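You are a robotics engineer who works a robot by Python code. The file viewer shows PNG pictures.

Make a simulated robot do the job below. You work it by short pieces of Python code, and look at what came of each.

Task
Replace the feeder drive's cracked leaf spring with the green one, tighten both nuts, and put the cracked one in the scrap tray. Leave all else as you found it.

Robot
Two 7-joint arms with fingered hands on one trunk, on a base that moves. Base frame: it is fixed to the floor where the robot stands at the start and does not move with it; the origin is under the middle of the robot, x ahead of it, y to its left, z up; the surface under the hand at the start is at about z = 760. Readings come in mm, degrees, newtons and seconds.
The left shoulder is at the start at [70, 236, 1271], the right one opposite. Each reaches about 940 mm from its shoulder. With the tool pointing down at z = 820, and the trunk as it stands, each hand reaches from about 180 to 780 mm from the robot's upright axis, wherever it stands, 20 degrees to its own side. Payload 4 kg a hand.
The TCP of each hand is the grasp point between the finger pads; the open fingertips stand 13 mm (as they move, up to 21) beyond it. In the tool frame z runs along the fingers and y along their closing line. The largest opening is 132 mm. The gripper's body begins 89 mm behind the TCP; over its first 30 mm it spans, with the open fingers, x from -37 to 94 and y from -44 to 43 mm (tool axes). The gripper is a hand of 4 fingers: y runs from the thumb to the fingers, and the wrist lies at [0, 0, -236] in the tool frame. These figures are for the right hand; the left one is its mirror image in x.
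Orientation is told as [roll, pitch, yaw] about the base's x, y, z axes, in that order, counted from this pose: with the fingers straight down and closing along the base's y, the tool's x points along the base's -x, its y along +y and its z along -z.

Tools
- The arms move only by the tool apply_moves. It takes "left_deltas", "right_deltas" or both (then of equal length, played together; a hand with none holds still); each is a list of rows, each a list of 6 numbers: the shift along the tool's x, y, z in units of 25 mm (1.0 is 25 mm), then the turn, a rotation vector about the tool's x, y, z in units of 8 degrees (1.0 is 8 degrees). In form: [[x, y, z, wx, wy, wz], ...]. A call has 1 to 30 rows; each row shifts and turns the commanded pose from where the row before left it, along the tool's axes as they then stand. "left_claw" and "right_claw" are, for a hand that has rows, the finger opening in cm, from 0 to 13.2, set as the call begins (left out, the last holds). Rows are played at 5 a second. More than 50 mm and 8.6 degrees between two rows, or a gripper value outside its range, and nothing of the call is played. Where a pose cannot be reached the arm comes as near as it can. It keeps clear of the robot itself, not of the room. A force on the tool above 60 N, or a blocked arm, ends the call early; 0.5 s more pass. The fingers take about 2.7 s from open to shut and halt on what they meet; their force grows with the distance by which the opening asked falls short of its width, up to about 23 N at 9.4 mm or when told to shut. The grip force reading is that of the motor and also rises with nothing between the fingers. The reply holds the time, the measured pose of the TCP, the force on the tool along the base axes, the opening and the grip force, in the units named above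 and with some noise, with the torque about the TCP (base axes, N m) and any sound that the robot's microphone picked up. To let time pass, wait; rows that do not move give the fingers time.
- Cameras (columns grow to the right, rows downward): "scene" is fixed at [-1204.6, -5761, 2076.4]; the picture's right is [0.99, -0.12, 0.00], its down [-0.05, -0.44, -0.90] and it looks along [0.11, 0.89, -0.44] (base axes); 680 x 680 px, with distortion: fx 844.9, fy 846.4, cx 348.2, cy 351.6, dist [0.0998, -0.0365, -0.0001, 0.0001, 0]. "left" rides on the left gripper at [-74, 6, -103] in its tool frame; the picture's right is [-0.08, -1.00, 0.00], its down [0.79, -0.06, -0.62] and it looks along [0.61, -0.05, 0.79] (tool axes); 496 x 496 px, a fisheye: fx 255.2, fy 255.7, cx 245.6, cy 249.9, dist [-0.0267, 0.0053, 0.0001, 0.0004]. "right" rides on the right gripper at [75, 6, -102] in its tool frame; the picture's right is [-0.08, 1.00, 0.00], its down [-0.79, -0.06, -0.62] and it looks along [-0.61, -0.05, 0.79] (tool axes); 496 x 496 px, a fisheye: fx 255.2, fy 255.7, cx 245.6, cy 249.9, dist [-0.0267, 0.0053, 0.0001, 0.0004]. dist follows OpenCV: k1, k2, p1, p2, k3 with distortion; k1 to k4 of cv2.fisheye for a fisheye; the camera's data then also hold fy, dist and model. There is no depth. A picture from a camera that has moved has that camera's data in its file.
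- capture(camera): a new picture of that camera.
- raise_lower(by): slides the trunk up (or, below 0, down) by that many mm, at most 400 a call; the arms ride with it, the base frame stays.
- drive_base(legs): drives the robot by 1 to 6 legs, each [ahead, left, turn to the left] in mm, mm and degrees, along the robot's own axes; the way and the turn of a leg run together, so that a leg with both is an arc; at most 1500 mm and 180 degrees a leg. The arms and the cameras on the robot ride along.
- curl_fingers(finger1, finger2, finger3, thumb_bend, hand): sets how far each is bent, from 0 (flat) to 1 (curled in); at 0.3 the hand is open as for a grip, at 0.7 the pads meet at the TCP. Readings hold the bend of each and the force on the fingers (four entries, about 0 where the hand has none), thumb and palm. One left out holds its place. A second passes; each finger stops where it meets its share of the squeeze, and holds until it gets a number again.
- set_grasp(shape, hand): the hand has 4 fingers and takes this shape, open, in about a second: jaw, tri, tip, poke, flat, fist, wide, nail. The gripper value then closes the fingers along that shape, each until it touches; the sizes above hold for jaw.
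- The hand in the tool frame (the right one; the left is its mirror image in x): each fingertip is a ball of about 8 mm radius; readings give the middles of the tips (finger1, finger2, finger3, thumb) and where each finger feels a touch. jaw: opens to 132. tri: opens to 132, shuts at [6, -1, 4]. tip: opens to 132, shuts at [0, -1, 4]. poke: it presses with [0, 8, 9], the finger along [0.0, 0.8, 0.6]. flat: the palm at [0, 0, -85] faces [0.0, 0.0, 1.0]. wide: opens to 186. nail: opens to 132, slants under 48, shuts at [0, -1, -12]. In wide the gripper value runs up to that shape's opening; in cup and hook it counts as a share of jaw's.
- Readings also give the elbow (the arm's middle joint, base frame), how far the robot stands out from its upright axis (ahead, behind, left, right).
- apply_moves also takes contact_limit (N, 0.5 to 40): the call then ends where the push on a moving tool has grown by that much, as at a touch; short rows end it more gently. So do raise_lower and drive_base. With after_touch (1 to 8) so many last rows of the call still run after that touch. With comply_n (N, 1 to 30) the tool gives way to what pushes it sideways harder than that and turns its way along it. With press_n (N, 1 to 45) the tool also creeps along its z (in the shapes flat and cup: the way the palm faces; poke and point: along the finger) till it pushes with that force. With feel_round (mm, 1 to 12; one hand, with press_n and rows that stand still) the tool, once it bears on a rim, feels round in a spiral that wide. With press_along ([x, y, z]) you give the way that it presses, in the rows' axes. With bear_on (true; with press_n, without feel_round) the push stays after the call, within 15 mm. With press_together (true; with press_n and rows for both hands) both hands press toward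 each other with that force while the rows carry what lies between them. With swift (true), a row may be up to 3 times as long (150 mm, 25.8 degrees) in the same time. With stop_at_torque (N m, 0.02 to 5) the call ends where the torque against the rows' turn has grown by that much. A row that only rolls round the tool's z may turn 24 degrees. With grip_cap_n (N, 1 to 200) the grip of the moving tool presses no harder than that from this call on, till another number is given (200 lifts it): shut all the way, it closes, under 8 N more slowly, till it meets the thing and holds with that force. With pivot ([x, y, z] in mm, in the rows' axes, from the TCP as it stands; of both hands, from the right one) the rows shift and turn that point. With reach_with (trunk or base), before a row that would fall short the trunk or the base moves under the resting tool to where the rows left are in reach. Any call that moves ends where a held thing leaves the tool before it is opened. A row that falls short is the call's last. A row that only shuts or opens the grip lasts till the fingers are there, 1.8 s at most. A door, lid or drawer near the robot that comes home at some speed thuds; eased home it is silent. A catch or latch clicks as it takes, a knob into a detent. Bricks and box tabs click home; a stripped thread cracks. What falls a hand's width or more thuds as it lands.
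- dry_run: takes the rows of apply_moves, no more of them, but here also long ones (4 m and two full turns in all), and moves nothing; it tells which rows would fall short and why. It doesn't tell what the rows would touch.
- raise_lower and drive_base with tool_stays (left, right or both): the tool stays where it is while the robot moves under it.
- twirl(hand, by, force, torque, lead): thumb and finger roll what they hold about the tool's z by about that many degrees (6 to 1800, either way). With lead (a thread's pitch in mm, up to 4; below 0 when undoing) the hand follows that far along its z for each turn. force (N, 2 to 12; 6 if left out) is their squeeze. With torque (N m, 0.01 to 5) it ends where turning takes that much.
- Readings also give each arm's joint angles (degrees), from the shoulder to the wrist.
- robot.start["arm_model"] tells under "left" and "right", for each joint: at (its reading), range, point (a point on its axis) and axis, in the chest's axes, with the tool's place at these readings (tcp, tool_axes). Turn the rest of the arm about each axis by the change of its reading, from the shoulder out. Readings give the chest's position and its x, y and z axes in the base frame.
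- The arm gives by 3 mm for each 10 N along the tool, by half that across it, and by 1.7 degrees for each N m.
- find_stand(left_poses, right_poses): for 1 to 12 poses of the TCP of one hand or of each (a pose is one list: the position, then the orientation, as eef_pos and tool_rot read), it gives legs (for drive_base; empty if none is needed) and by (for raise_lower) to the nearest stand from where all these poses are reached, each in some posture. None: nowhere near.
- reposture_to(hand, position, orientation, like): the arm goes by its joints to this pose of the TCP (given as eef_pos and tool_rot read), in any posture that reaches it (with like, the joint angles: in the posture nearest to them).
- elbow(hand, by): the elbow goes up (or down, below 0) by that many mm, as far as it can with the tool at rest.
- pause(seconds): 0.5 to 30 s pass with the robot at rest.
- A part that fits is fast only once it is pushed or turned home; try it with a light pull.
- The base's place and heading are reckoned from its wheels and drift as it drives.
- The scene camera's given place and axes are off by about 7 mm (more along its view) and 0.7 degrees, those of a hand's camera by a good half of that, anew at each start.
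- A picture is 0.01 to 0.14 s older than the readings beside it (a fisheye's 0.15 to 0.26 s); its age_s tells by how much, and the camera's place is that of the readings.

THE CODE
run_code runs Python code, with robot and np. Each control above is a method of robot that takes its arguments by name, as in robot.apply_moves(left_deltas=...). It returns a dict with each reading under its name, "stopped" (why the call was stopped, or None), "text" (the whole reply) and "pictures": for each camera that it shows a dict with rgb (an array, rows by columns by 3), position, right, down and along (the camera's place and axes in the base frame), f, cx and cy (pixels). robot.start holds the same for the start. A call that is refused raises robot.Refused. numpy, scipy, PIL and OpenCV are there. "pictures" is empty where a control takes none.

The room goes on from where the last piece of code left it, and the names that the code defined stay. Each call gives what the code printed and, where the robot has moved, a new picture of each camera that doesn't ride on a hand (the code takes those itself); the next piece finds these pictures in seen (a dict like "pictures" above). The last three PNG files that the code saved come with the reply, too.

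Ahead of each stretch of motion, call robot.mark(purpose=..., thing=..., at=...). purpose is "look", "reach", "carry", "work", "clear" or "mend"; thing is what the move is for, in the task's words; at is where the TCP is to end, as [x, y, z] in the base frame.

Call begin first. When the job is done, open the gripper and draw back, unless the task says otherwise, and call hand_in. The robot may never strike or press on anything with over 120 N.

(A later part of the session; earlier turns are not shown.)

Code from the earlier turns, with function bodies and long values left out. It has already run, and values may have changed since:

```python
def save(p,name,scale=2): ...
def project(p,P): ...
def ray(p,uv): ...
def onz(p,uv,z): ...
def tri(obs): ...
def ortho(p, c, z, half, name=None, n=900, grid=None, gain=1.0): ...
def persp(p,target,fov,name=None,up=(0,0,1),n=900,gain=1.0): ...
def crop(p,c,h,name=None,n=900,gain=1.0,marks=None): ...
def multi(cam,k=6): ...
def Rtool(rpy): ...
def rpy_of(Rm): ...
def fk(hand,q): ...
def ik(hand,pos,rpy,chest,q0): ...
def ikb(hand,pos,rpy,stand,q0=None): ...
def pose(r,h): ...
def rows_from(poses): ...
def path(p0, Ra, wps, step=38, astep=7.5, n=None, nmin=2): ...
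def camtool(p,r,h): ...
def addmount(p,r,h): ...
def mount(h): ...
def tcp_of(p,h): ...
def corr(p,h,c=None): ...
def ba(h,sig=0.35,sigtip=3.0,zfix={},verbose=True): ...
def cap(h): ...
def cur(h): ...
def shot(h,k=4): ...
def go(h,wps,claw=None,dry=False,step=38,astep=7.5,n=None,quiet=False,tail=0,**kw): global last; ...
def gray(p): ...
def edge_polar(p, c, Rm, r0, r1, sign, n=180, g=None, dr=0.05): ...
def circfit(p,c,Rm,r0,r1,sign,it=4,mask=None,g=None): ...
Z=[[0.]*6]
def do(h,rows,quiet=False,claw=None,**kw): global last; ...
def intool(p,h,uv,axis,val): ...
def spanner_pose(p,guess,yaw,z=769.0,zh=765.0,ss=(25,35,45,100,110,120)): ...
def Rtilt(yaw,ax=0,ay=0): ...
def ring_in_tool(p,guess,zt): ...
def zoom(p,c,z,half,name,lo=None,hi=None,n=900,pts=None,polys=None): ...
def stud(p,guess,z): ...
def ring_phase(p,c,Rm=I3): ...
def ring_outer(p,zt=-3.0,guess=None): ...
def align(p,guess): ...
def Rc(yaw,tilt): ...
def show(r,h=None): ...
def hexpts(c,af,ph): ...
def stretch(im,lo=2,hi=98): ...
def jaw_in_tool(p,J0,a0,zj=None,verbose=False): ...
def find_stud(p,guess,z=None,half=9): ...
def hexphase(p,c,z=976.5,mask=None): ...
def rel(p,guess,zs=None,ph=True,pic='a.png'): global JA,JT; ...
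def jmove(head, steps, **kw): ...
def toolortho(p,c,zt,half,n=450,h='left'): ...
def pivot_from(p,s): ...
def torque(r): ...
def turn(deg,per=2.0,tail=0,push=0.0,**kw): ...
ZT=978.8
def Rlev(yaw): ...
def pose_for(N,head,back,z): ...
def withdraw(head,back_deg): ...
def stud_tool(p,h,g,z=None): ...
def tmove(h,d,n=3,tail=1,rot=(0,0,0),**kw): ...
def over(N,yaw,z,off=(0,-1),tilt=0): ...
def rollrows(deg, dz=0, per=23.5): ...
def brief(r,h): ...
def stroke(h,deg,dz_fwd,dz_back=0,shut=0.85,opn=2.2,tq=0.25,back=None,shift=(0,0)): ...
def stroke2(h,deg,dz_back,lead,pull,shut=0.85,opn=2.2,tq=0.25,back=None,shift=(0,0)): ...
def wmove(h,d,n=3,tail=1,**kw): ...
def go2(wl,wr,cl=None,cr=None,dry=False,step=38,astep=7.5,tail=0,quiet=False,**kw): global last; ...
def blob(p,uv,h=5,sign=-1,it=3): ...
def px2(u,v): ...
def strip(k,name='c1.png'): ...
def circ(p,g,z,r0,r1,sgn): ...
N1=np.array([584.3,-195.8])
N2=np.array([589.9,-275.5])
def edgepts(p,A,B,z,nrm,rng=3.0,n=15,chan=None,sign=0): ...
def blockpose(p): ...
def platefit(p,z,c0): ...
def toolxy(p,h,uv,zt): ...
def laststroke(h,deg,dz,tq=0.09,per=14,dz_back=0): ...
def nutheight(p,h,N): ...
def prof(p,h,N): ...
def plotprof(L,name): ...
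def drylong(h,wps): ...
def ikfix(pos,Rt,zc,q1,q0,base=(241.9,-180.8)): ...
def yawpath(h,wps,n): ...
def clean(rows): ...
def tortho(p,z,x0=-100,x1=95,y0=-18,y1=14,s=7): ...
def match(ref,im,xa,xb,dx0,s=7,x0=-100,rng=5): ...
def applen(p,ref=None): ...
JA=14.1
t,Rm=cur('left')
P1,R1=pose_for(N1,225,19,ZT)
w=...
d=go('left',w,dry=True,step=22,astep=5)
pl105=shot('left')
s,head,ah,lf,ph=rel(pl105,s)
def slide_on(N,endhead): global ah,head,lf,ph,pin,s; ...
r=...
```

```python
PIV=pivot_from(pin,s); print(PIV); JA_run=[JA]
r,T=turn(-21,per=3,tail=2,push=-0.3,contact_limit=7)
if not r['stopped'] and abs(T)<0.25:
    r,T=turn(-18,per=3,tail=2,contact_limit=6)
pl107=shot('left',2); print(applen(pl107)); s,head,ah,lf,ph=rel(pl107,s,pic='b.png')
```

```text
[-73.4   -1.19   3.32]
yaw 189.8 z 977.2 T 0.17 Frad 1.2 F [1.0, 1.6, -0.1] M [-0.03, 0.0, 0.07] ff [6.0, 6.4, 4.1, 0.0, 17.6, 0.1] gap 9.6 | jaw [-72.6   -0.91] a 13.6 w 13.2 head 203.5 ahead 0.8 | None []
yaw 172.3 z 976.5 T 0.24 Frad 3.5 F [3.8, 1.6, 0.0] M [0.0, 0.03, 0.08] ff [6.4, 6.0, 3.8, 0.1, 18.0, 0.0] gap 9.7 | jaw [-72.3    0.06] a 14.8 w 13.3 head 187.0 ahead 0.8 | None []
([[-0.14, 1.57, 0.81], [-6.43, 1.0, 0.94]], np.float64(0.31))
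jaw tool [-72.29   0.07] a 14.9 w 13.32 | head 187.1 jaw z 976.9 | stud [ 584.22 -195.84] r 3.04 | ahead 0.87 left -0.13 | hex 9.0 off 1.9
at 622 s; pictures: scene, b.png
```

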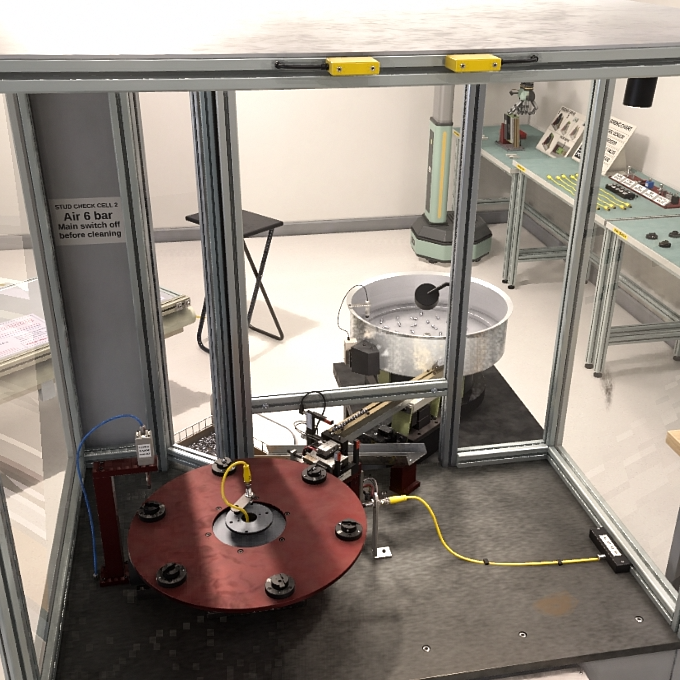

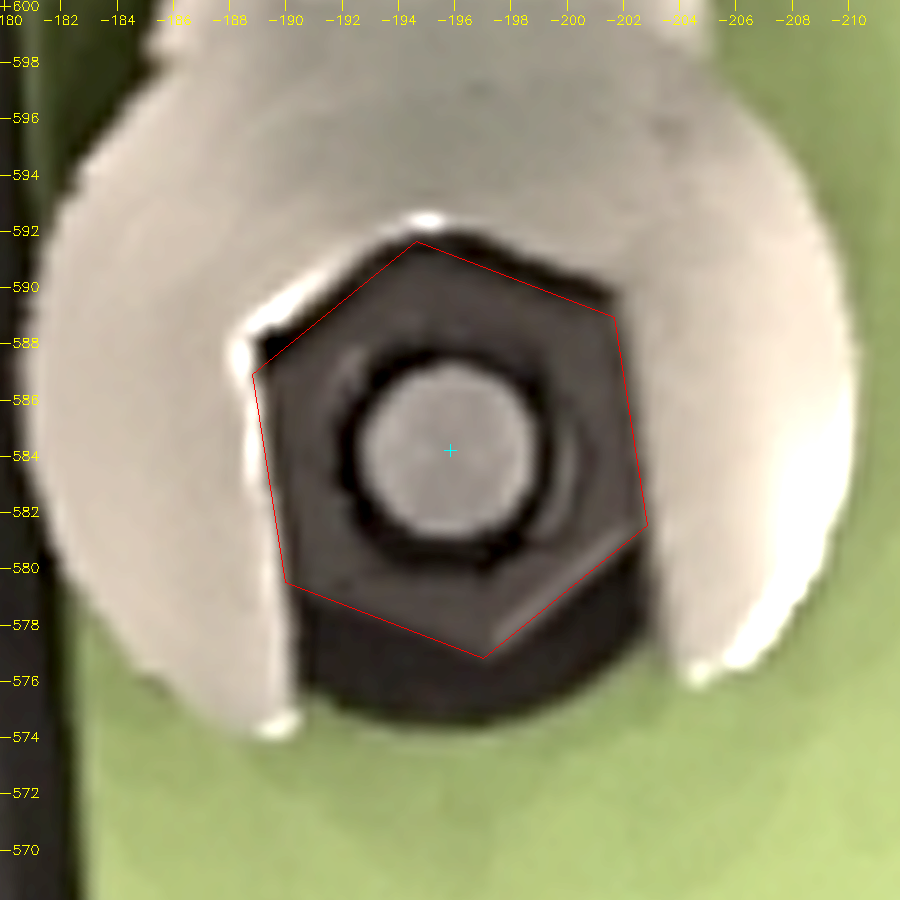

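```python
def turn2(deg,per=3.0,tail=2,push=0.0,up=0.0,**kw):
    t,Rm=cur('left'); n=max(1,int(round(abs(deg)/per))); a=Rm.T@np.array([0,0,1.]); w=a*deg/n/8
    fw=(np.array([-1.,0,0])*push+a*up)/n/25
    r=do('left',[list(fw)+list(w)]*n+Z*tail,quiet=True,pivot=[float(x) for x in PIV],**kw)
    T,Fr=torque(r)
    print(f"t {r['time_s']} yaw {r['left_tool_rot'][2]%360:.1f} z {r['left_eef_pos'][2]} T {T:.2f} Frad {Fr:.1f} F {r['left_contact_force']} ff {r['left_finger forces']} gap {r['left_finger_gap']} | {r['stopped']}",[l for l in r['text'].split('\n') if not l.startswith(('left_','right_','time_s','trunk travel','robot x','stands out','chest ','stopped in','left joints allow','right joints allow'))])
    return r,T
r,T=turn2(-15,per=2.5,tail=3,push=-0.4,up=1.2,contact_limit=5)
pl108=shot('left',2); print(applen(pl108)); s,head,ah,lf,ph=rel(pl108,s,pic='b.png')
```

```text
t 624.0 yaw 157.1 z 979.0 T 0.29 Frad 2.9 F [3.8, 1.4, -1.1] ff [6.0, 5.6, 3.7, 0.1, 17.9, 0.1] gap 9.6 | None []
([[-0.29, 2.29, 0.8], [-3.43, -0.14, 0.87]], np.float64(2.4))
jaw tool [-72.42   0.93] a 15.8 w 13.12 | head 172.9 jaw z 977.6 | stud [ 585.36 -196.64] r 3.03 | ahead 0.70 left -0.03 | hex 55.0 off 2.1
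at 624 s; pictures: scene, b.png
```

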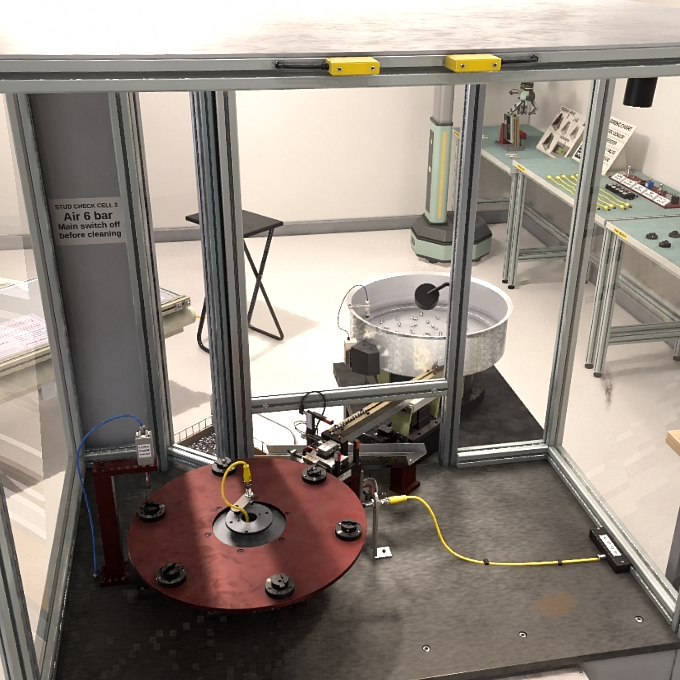

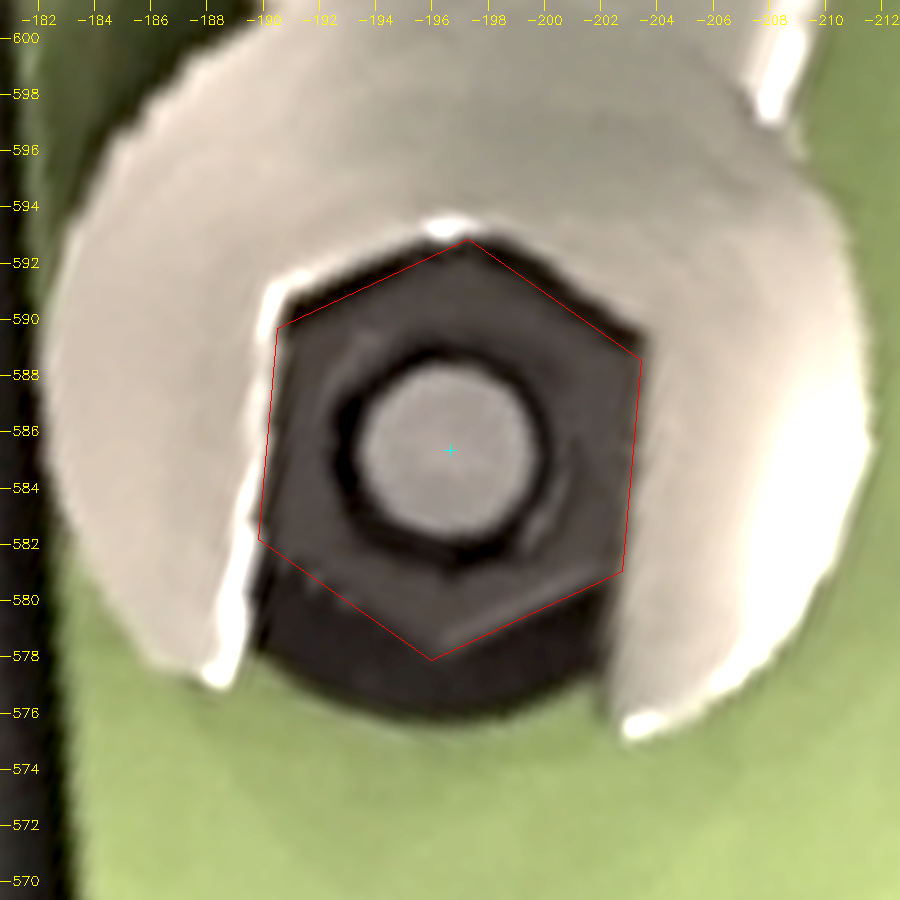

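```python
robot.mark(purpose='clear',thing='left nut',at=[float(x) for x in pose_for(N1,173,19,ZT)[0]])
r=withdraw(head,3.5)
if not r['stopped']:
    JT=np.array([-72.7,-0.5,1.3]); JA=14.6
    robot.mark(purpose='carry',thing='spanner',at=[float(x) for x in pose_for(N2,185,0,ZT)[0]])
    P2,R2=pose_for(N2,185,19,ZT); t,Rm=cur('left')
    w=[((t+P2)/2+[14,8,2],Rlev(165)),(P2+[8,2,0.5],Rlev(170)),(P2,R2)]
    d=go('left',w+[pose_for(N2,185,0,ZT),pose_for(N2,150,0,ZT),pose_for(N2,112,0,ZT)],dry=True,step=18,astep=5)
    if 'every row' in d['text']:
        r=go('left',w,step=18,astep=5,tail=4)
        pl109=shot('left'); save(pl109,'l.png'); print(applen(pl109)); s,head,ah,lf,ph=rel(pl109,N2)
```

```text
None 9.1 [0.1, 0.1, -0.5]
22 rows every row is in reach
left fingertips at the last pose, as now bent (base frame): [[585.0, -327.0, 975.0], [588.0, -350.0, 975.0], [590.0, -373.0, 975.0], [614.0, -346.0, 976.0]]
t 627.7 stopped None
left [679.7, -286.0, 980.1] [2.8, -0.3, 170.1] F [-0.8, 0.1, -1.3] M [0.0, 0.02, 0.01] gap 9.1 grip 16.7 jaw
   ff [5.0, 6.4, 4.3, 0.1, 15.8, 0.0] tips [[-22.9, 11.5, 5.5], [0.3, 11.2, 4.9], [22.6, 11.8, 5.5], [-0.7, -14.7, 3.1]] touch [[-22.9, 4.3, 5.5], [0.0, 4.2, 5.0], [23.3, 5.7, 4.7], [0.0, -8.0, 3.9]]
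   cur [ 678.83 -286.19  979.98] [  2.89  -0.23 170.12]
([[-0.71, 0.43, 0.82], [-6.43, 2.29, 0.78]], np.float64(0.69))
jaw tool [-72.55  -1.2 ] a 14.3 w 13.16 | head 184.4 jaw z 978.9 | stud [ 590.16 -274.83] r 3.01 | ahead 17.51 left 0.86 | hex 6.0 off 1.6
at 628 s; pictures: scene, l.png, a.png
```

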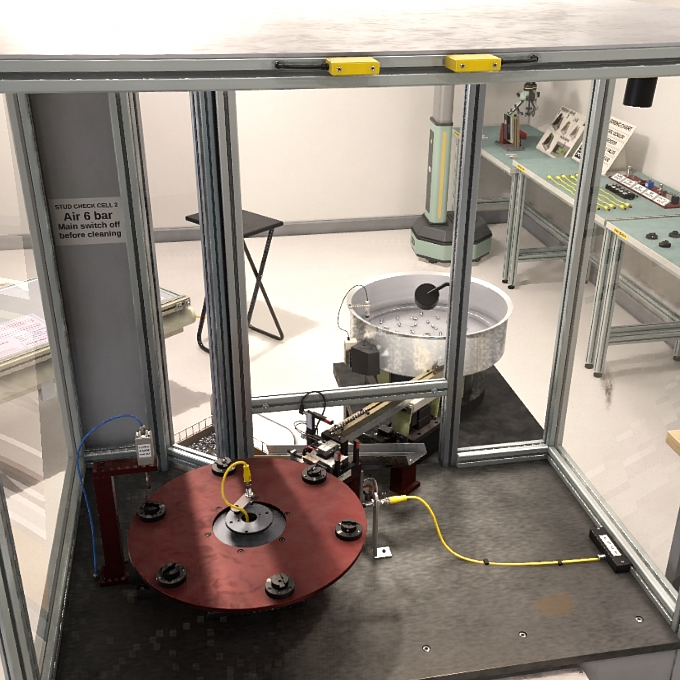

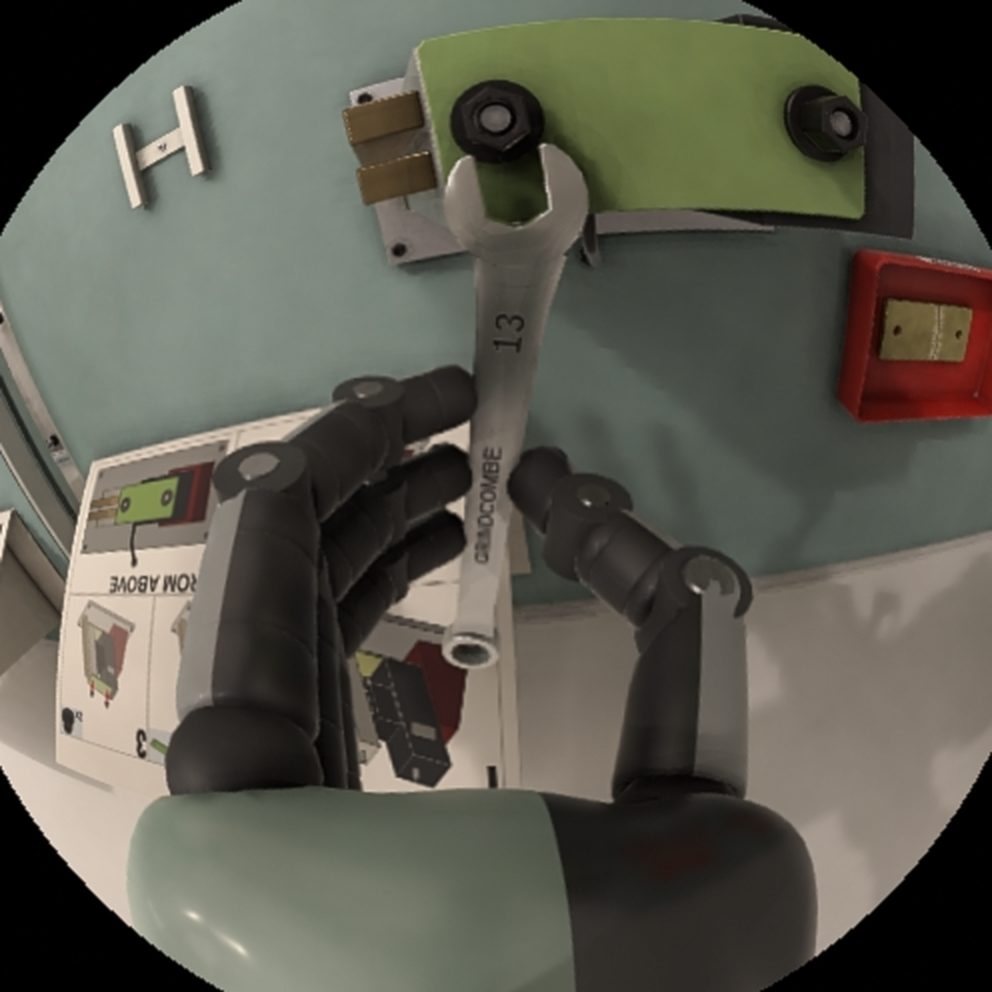

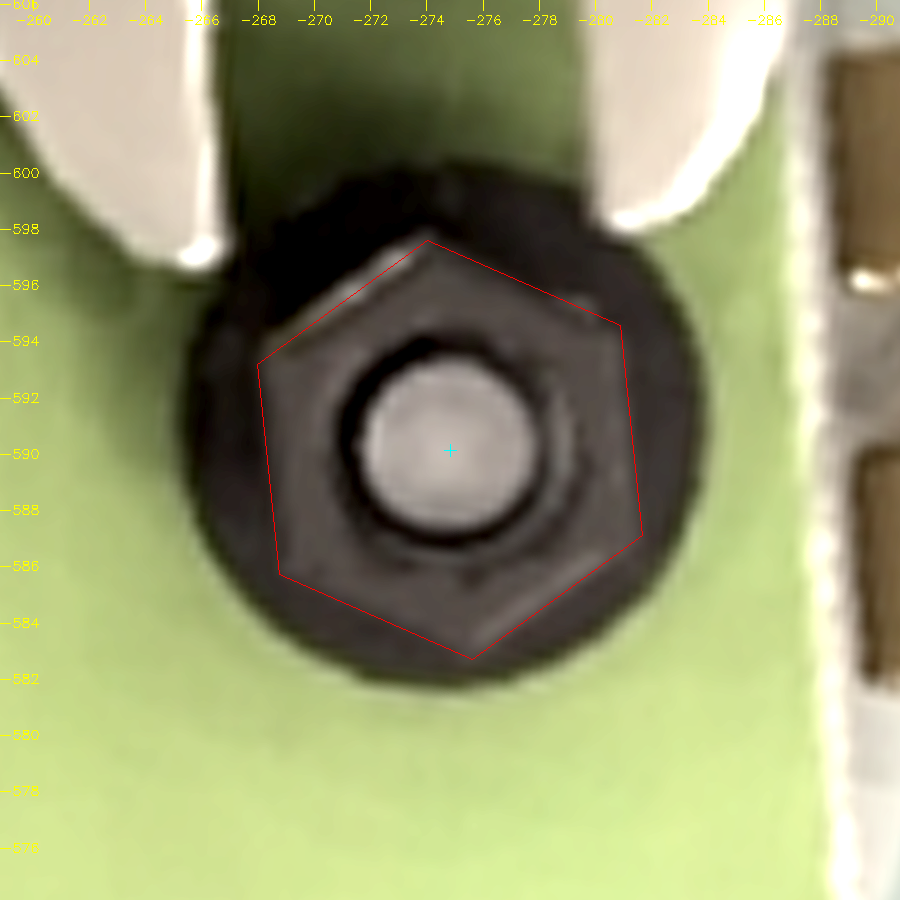

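```python
r=jmove(head,[(0,0.8,-1.0),(0,0,0),(0,0,0),(0,0,0)],quiet=True); brief(r,'left')
pl110=shot('left'); s,head,ah,lf,ph=rel(pl110,s)
if abs(lf)<0.8:
    robot.mark(purpose='work',thing='right nut',at=[float(x) for x in pose_for(N2,115,0,ZT)[0]])
    ah-=0.3
    r=slide_on(N2,115)
```

```text
t 628.6 None [679.9, -286.4, 977.9] 170.2 F [0.1, 0.1, -0.6] Mz 0.06 gap 9.1 ff 6.4 15.8 [0.2, 4.4, 5.1] [0.4, -8.1, 4.4] X
jaw tool [-72.55  -1.21] a 14.6 w 13.12 | head 184.7 jaw z 977.2 | stud [ 590.43 -275.98] r 3.00 | ahead 17.98 left 0.35 | hex 6.0 off 1.3
t 630.4 stopped None
left [663.9, -288.7, 978.4] [2.7, -0.2, 170.2] F [0.0, 0.1, -0.9] M [0.0, 0.0, 0.01] gap 9.2 grip 17.4 jaw
   ff [6.1, 5.4, 4.4, 0.1, 15.5, 0.1] tips [[-22.9, 11.5, 5.5], [0.3, 11.2, 4.9], [22.6, 11.8, 5.5], [-0.7, -14.7, 3.1]] touch [[-22.9, 5.2, 4.7], [-0.7, 4.7, 4.9], [22.7, 5.9, 4.8], [0.1, -7.8, 4.2]]
   cur [ 662.85 -288.71  978.4 ] [  2.83  -0.14 170.27]
([[-0.57, 0.29, 0.75], [-6.71, 2.57, 0.8]], np.float64(0.4))
jaw tool [-72.57  -1.18] a 14.7 w 13.12 | head 185.0 jaw z 977.2 | stud [ 589.07 -275.48] r 3.23 | ahead 2.45 left -0.07 | hex 4.5 off -0.5
at 630 s; pictures: scene, a.png, b.png
```

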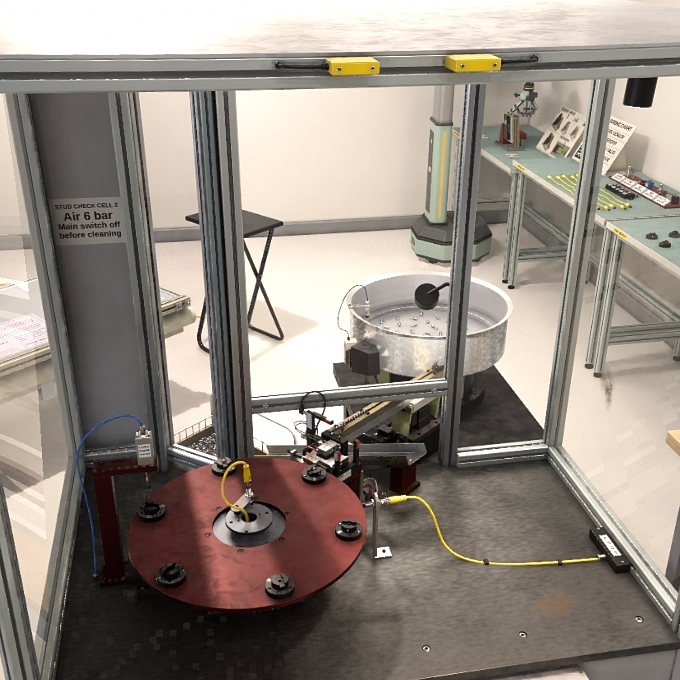

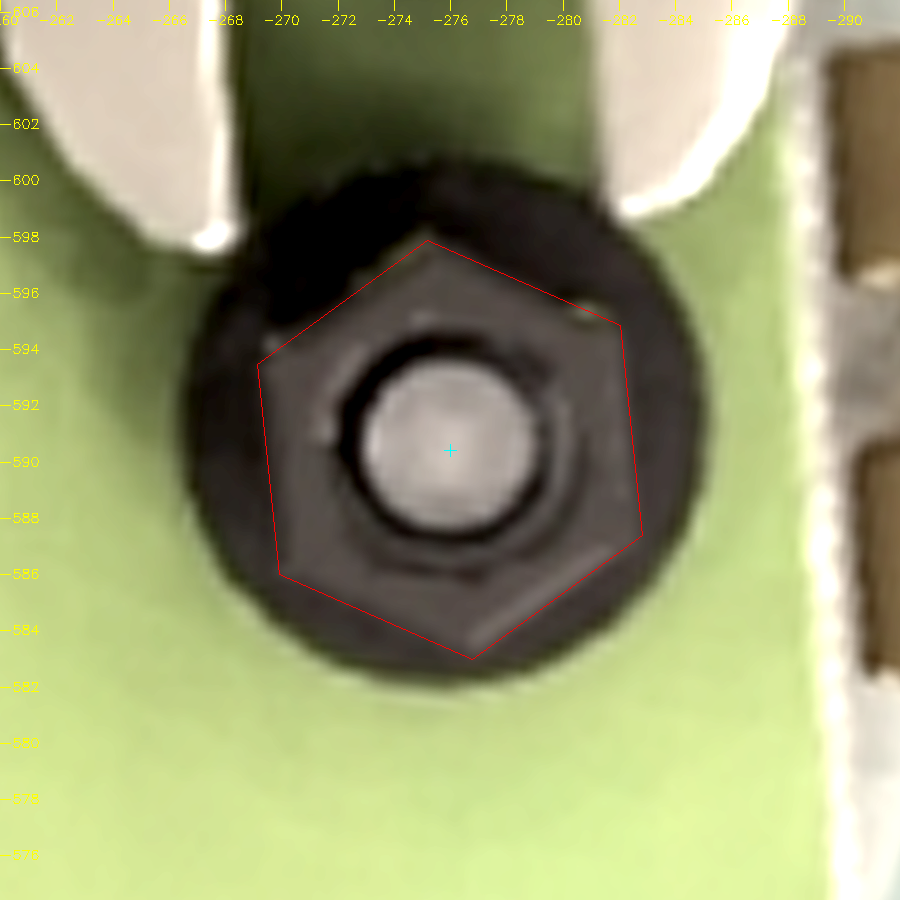

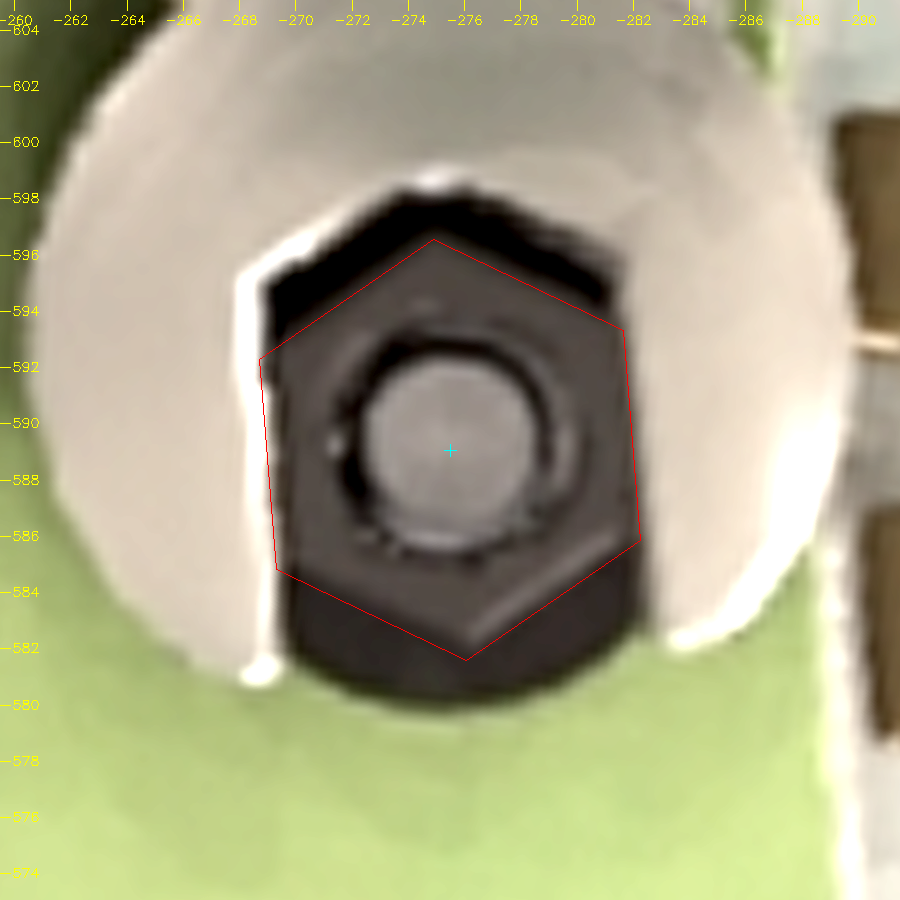

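```python
PIV=pivot_from(pin,s)+[0.9,0,0]; print(PIV)
r,T=turn2(-36,per=3,tail=2,push=1.1,contact_limit=6)
if not r['stopped'] and abs(T)<0.22:
    r,T=turn2(-21,per=3,tail=2,contact_limit=5)
pl111=shot('left',2); print(applen(pl111)); s,head,ah,lf,ph=rel(pl111,s,pic='b.png')
```

```text
[-74.05  -0.77   4.15]
t 633.4 yaw 134.4 z 976.9 T 0.19 Frad 1.4 F [2.7, 0.6, 0.3] ff [6.2, 5.2, 4.0, 0.1, 18.2, 0.0] gap 9.2 | None []
t 635.4 yaw 113.3 z 976.9 T 0.24 Frad -0.1 F [2.4, 1.1, 0.2] ff [6.1, 4.4, 4.5, 0.1, 18.6, 0.0] gap 9.6 | None []
([[-0.43, 0.86, 0.73], [-6.0, 0.86, 0.83]], np.float64(0.79))
jaw tool [-72.46  -0.51] a 14.6 w 13.20 | head 127.9 jaw z 977.1 | stud [ 591.02 -276.14] r 3.00 | ahead 1.74 left -0.09 | hex 10.0 off 2.1
at 635 s; pictures: scene, b.png
```

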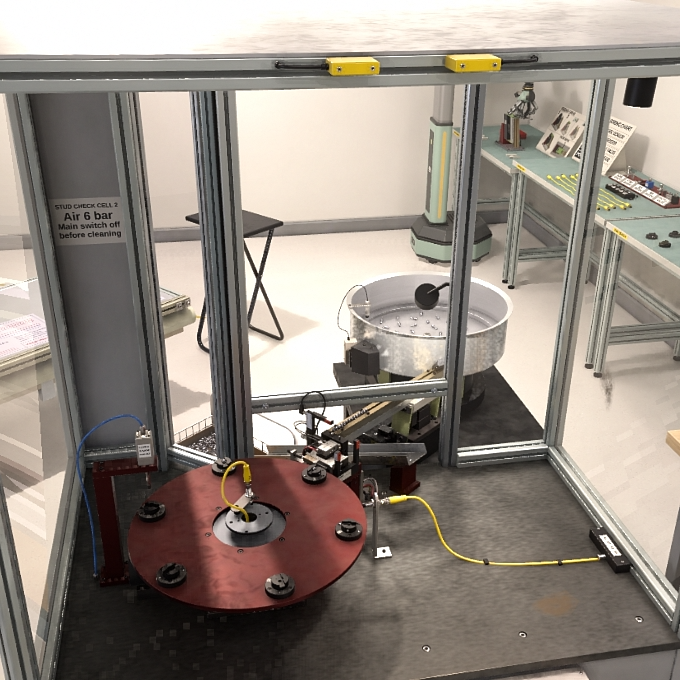

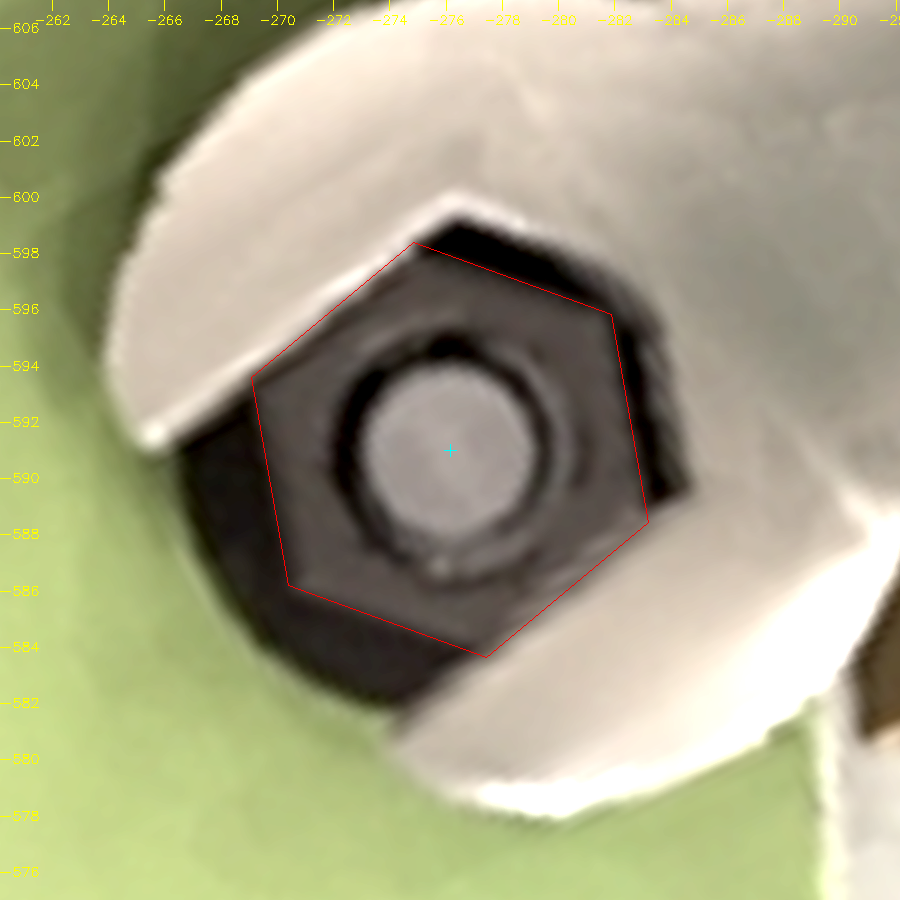

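```python
import inspect
print(cur('left'))
```

```text
(array([ 620.39, -344.26,  977.93]), array([[ 0.4 , -0.92, -0.05],
       [-0.92, -0.4 , -0.01],
       [-0.01,  0.05, -1.  ]]))
at 635 s; pictures: none, as the robot has not moved
```

```python
robot.mark(purpose="work", thing="right nut (tighten with spanner)", at=[601,-350,978])
r,T=turn2(-15,per=2.5,tail=3,push=0.3,up=0.7,contact_limit=5)
pl=shot('left',2); s,head,ah,lf,ph=rel(pl,s)
```

```text
t 637.4 yaw 98.2 z 979.5 T 0.51 Frad 1.3 F [5.6, -0.5, -0.5] ff [5.6, 4.4, 3.5, 0.0, 18.4, 0.0] gap 9.5 | None []
jaw tool [-72.73   0.59] a 14.9 w 13.12 | head 113.1 jaw z 977.5 | stud [ 589.31 -276.8 ] r 2.97 | ahead 1.19 left -0.08 | hex 55.5 off 2.4
at 637 s; pictures: scene, a.png
```

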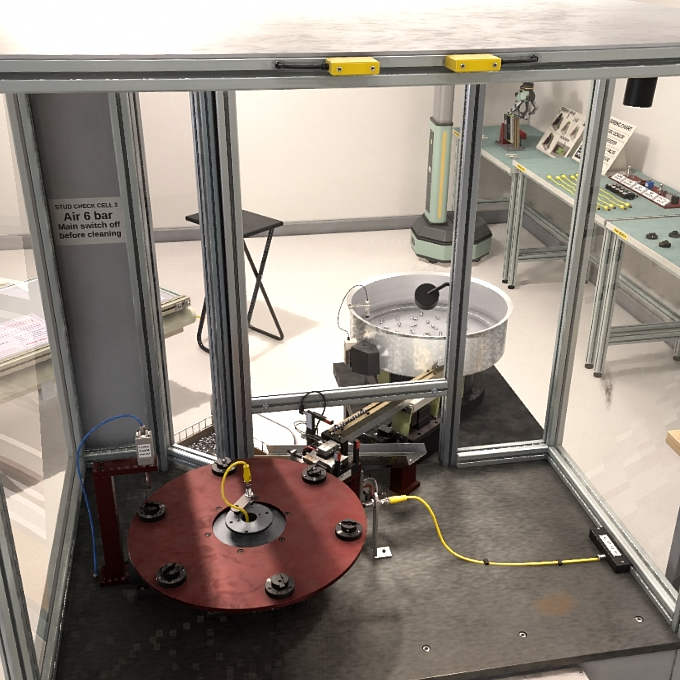

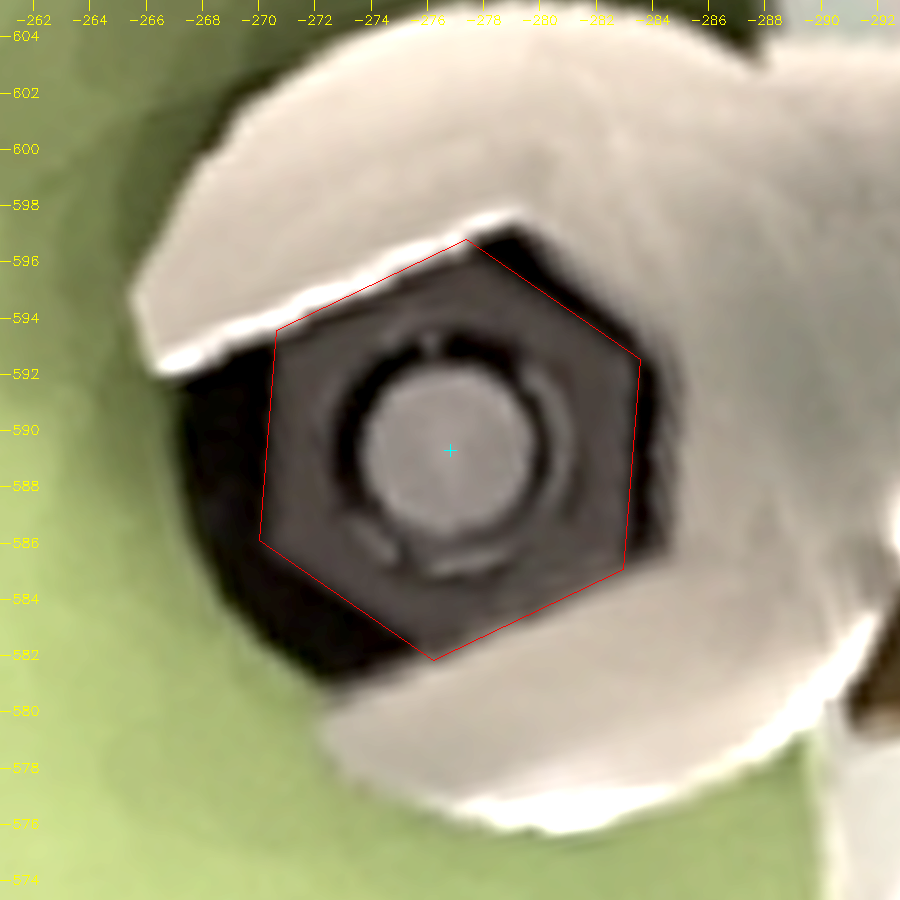

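```python
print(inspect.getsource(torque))
pr=shot('right',1); pl=shot('left',1)
from PIL import Image
Image.fromarray(pl['rgb']).resize((992,992),Image.LANCZOS).save('l.png')
Image.fromarray(pr['rgb']).resize((992,992),Image.LANCZOS).save('r.png')
import os,glob
print(sorted([(round(os.path.getmtime(f)),f) for f in glob.glob('*.png')]))
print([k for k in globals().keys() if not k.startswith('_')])
```

```text
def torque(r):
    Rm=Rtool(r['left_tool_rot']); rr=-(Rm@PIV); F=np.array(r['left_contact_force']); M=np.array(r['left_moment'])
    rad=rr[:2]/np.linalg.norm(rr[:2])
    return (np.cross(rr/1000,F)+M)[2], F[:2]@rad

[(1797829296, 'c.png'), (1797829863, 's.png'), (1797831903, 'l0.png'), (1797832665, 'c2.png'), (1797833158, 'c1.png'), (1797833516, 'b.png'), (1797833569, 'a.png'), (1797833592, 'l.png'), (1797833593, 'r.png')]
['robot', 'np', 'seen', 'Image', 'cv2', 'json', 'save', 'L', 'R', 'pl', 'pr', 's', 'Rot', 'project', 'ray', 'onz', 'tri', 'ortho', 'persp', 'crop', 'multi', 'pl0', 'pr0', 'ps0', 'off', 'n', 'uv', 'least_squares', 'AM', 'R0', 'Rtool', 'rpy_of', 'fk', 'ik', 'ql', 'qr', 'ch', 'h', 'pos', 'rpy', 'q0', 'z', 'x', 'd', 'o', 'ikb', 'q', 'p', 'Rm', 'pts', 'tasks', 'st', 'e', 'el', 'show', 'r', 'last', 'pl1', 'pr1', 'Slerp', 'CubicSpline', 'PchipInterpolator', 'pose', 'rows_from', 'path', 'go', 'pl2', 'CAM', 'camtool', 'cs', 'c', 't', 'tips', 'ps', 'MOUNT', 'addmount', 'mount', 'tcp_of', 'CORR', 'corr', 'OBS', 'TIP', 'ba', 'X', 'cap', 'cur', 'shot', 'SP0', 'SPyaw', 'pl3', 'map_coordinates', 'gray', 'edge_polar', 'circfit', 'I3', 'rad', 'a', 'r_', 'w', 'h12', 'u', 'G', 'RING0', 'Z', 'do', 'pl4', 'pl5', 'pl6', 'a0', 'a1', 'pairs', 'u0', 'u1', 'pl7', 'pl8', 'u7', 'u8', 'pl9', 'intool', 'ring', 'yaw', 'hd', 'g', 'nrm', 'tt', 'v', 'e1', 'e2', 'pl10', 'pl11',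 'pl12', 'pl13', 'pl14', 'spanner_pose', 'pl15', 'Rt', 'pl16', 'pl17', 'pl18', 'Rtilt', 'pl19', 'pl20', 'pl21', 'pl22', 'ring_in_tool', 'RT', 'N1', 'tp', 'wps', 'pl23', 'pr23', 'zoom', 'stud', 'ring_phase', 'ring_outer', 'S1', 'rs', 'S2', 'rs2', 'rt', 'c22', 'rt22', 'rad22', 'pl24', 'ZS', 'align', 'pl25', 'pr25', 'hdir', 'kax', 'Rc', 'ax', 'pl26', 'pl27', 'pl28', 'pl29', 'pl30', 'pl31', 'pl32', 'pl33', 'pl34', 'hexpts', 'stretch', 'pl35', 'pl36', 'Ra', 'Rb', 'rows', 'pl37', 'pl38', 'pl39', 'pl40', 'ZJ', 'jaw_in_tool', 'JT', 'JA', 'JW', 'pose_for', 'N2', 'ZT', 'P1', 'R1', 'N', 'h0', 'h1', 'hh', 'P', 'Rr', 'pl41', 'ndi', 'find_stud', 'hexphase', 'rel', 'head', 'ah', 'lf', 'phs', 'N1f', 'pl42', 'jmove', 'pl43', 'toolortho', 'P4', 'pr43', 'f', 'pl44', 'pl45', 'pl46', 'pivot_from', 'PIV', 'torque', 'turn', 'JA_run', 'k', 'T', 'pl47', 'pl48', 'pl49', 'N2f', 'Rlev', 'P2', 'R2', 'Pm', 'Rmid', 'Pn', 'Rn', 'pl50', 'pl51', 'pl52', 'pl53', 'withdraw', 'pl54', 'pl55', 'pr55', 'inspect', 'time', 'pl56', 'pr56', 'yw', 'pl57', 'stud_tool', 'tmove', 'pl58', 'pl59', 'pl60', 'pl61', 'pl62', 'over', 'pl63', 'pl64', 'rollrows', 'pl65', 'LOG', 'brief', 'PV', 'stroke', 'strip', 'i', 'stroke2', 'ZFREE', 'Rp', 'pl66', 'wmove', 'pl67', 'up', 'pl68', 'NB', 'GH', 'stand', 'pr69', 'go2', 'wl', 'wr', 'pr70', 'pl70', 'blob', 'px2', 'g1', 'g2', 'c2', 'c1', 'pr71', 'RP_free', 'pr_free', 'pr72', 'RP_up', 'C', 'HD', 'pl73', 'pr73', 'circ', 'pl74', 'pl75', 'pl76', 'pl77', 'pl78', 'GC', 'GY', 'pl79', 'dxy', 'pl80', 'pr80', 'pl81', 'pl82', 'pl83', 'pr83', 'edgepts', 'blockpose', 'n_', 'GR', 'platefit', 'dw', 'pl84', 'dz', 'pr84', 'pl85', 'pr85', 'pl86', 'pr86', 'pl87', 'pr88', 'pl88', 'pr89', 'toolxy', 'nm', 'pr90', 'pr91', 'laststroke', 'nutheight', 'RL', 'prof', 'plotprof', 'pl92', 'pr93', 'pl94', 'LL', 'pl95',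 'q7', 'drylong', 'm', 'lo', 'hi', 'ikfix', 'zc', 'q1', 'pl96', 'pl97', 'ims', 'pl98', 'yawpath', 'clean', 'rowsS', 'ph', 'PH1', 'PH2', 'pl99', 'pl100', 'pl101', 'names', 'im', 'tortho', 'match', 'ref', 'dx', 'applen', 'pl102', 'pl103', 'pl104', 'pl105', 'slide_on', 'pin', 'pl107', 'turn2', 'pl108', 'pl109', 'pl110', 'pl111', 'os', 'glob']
at 637 s; pictures: l.png, r.png
```

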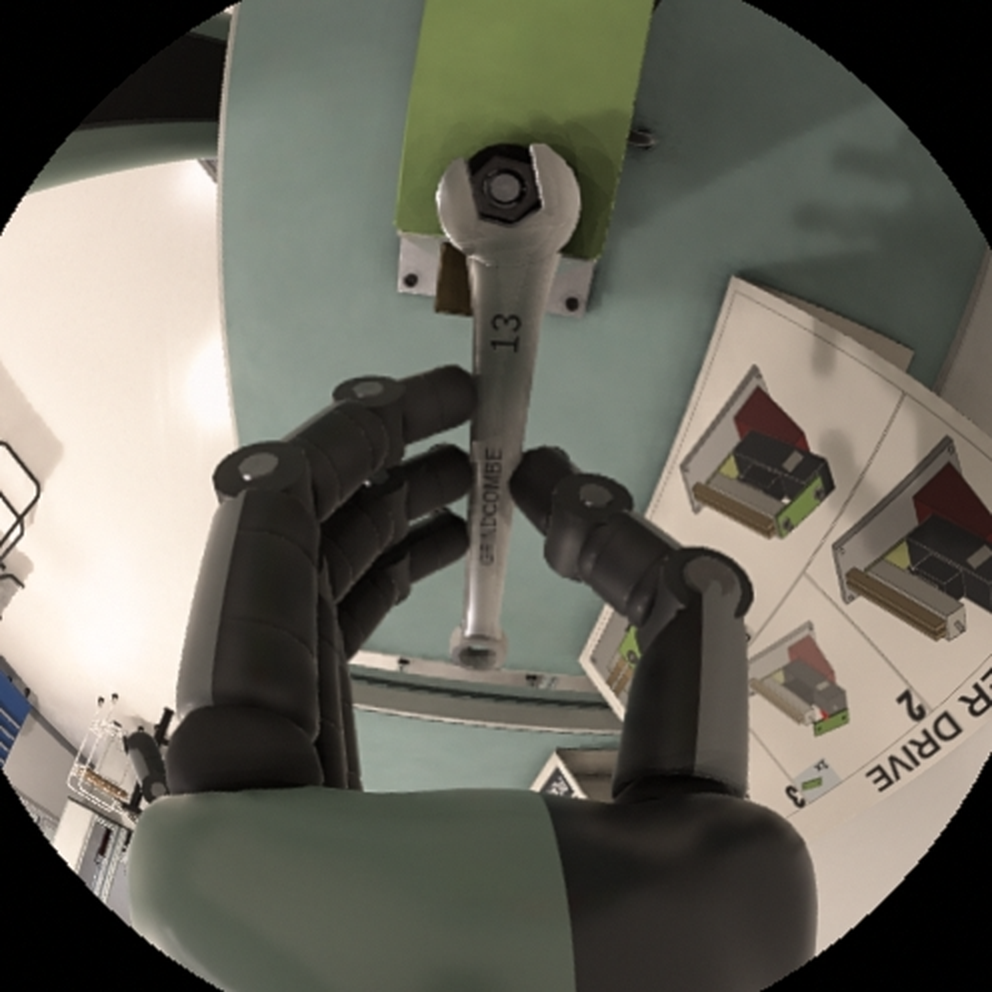

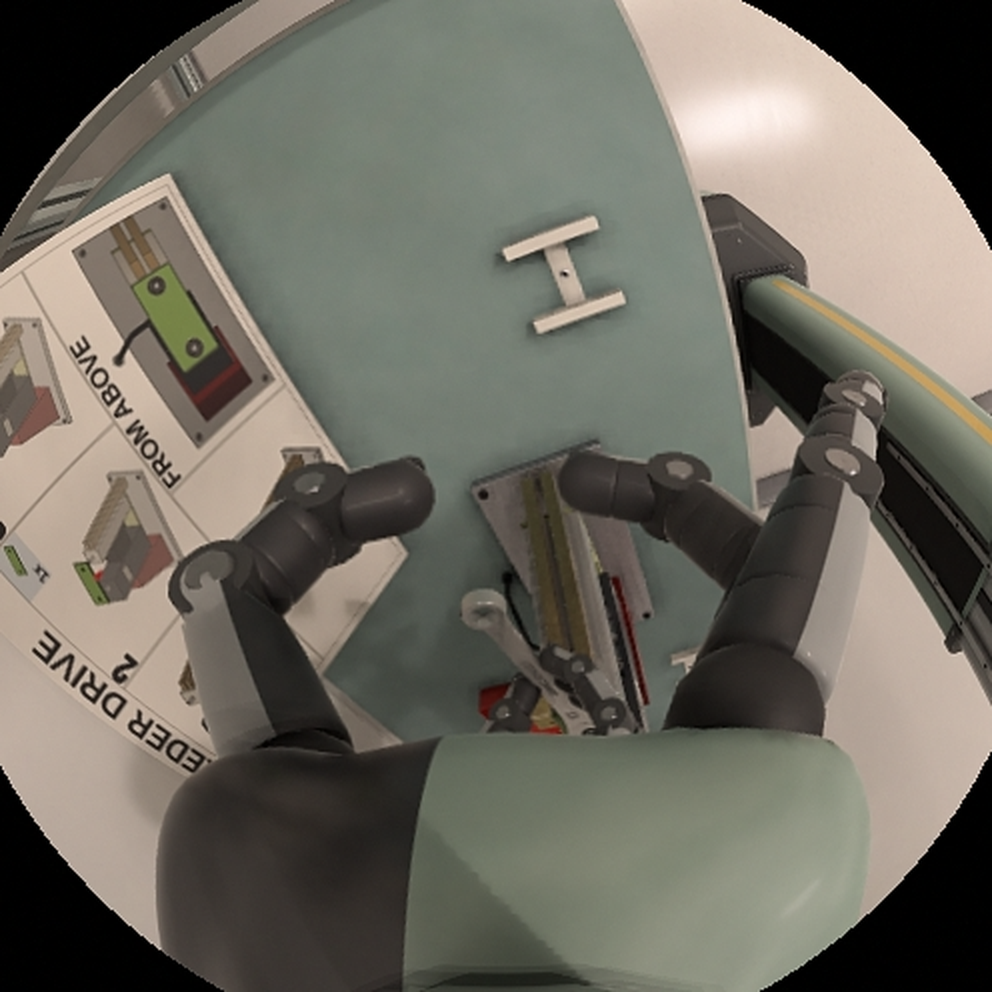

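```python
robot.mark(purpose="clear", thing="right nut", at=[613,-364,980])
r=withdraw(head,3.5)
print(cur('left')[0])
JT0=JT.copy(); JT=np.array([-72.6,-0.3,1.3]); JA=14.7
Pn,Rn=pose_for(N1,175,18.8,977.5)
t,Rm=cur('left')
# jaw way-points: up and off the right nut, along the far side of the spring, down in front of the left nut
def jp(jxy,hd_,z_):
    Rq=Rlev(hd_-JA); return (np.r_[np.array(jxy)-(Rq@JT)[:2],z_],Rq)
wps=[jp((603,-294),123,989),jp((614,-250),150,992),jp((606,-202),173,987),(Pn,Rn)]
print([np.round(w[0],1) for w in wps])
d=go('left',wps,dry=True,step=20,astep=6)
```

```text
None 9.4 [-0.5, 0.9, 0.1]
[ 611.93 -363.24  979.52]
[array([ 625.6, -363. ,  989. ]), array([ 665.4, -301.2,  992. ]), array([ 673.4, -229.1,  987. ]), array([ 671.3, -222.1,  977.5])]
13 rows every row is in reach
left fingertips at the last pose, as now bent (base frame): [[646.0, -225.0, 972.0], [668.0, -233.0, 972.0], [689.0, -241.0, 972.0], [677.0, -208.0, 973.0]]
at 639 s; pictures: scene
```

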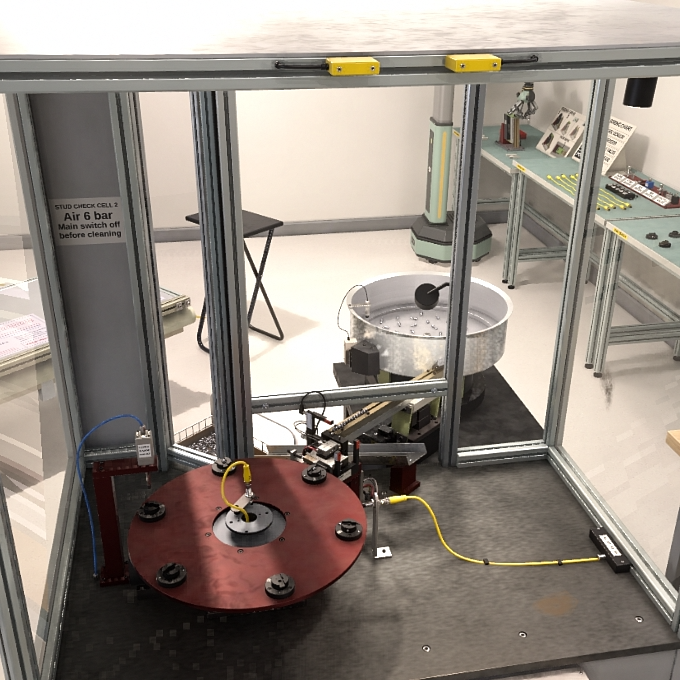

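```python
robot.mark(purpose="reach", thing="left nut (with the spanner)", at=[round(float(x)) for x in Pn])
r=go('left',wps,step=20,astep=6,tail=3,quiet=True); brief(r,'left')
pl112=shot('left',2); print(applen(pl112)); s,head,ah,lf,ph=rel(pl112,N1)
Image.fromarray(pl112['rgb']).resize((992,992),Image.LANCZOS).save('l.png')
```

```text
t 642.1 None [671.8, -221.8, 976.4] 160.4 F [0.5, -1.3, -0.3] Mz -0.02 gap 9.4 ff 5.2 15.2 [0.0, 4.5, 4.8] [0.3, -8.0, 3.9] X
([[-0.57, 0.14, 0.83], [-5.57, 2.57, 0.89]], np.float64(1.17))
jaw tool [-72.55  -1.47] a 15.4 w 12.84 | head 175.8 jaw z 974.3 | stud [ 584.22 -196.41] r 3.00 | ahead 18.71 left 0.60 | hex 57.0 off 1.2
at 642 s; pictures: scene, a.png, l.png
```

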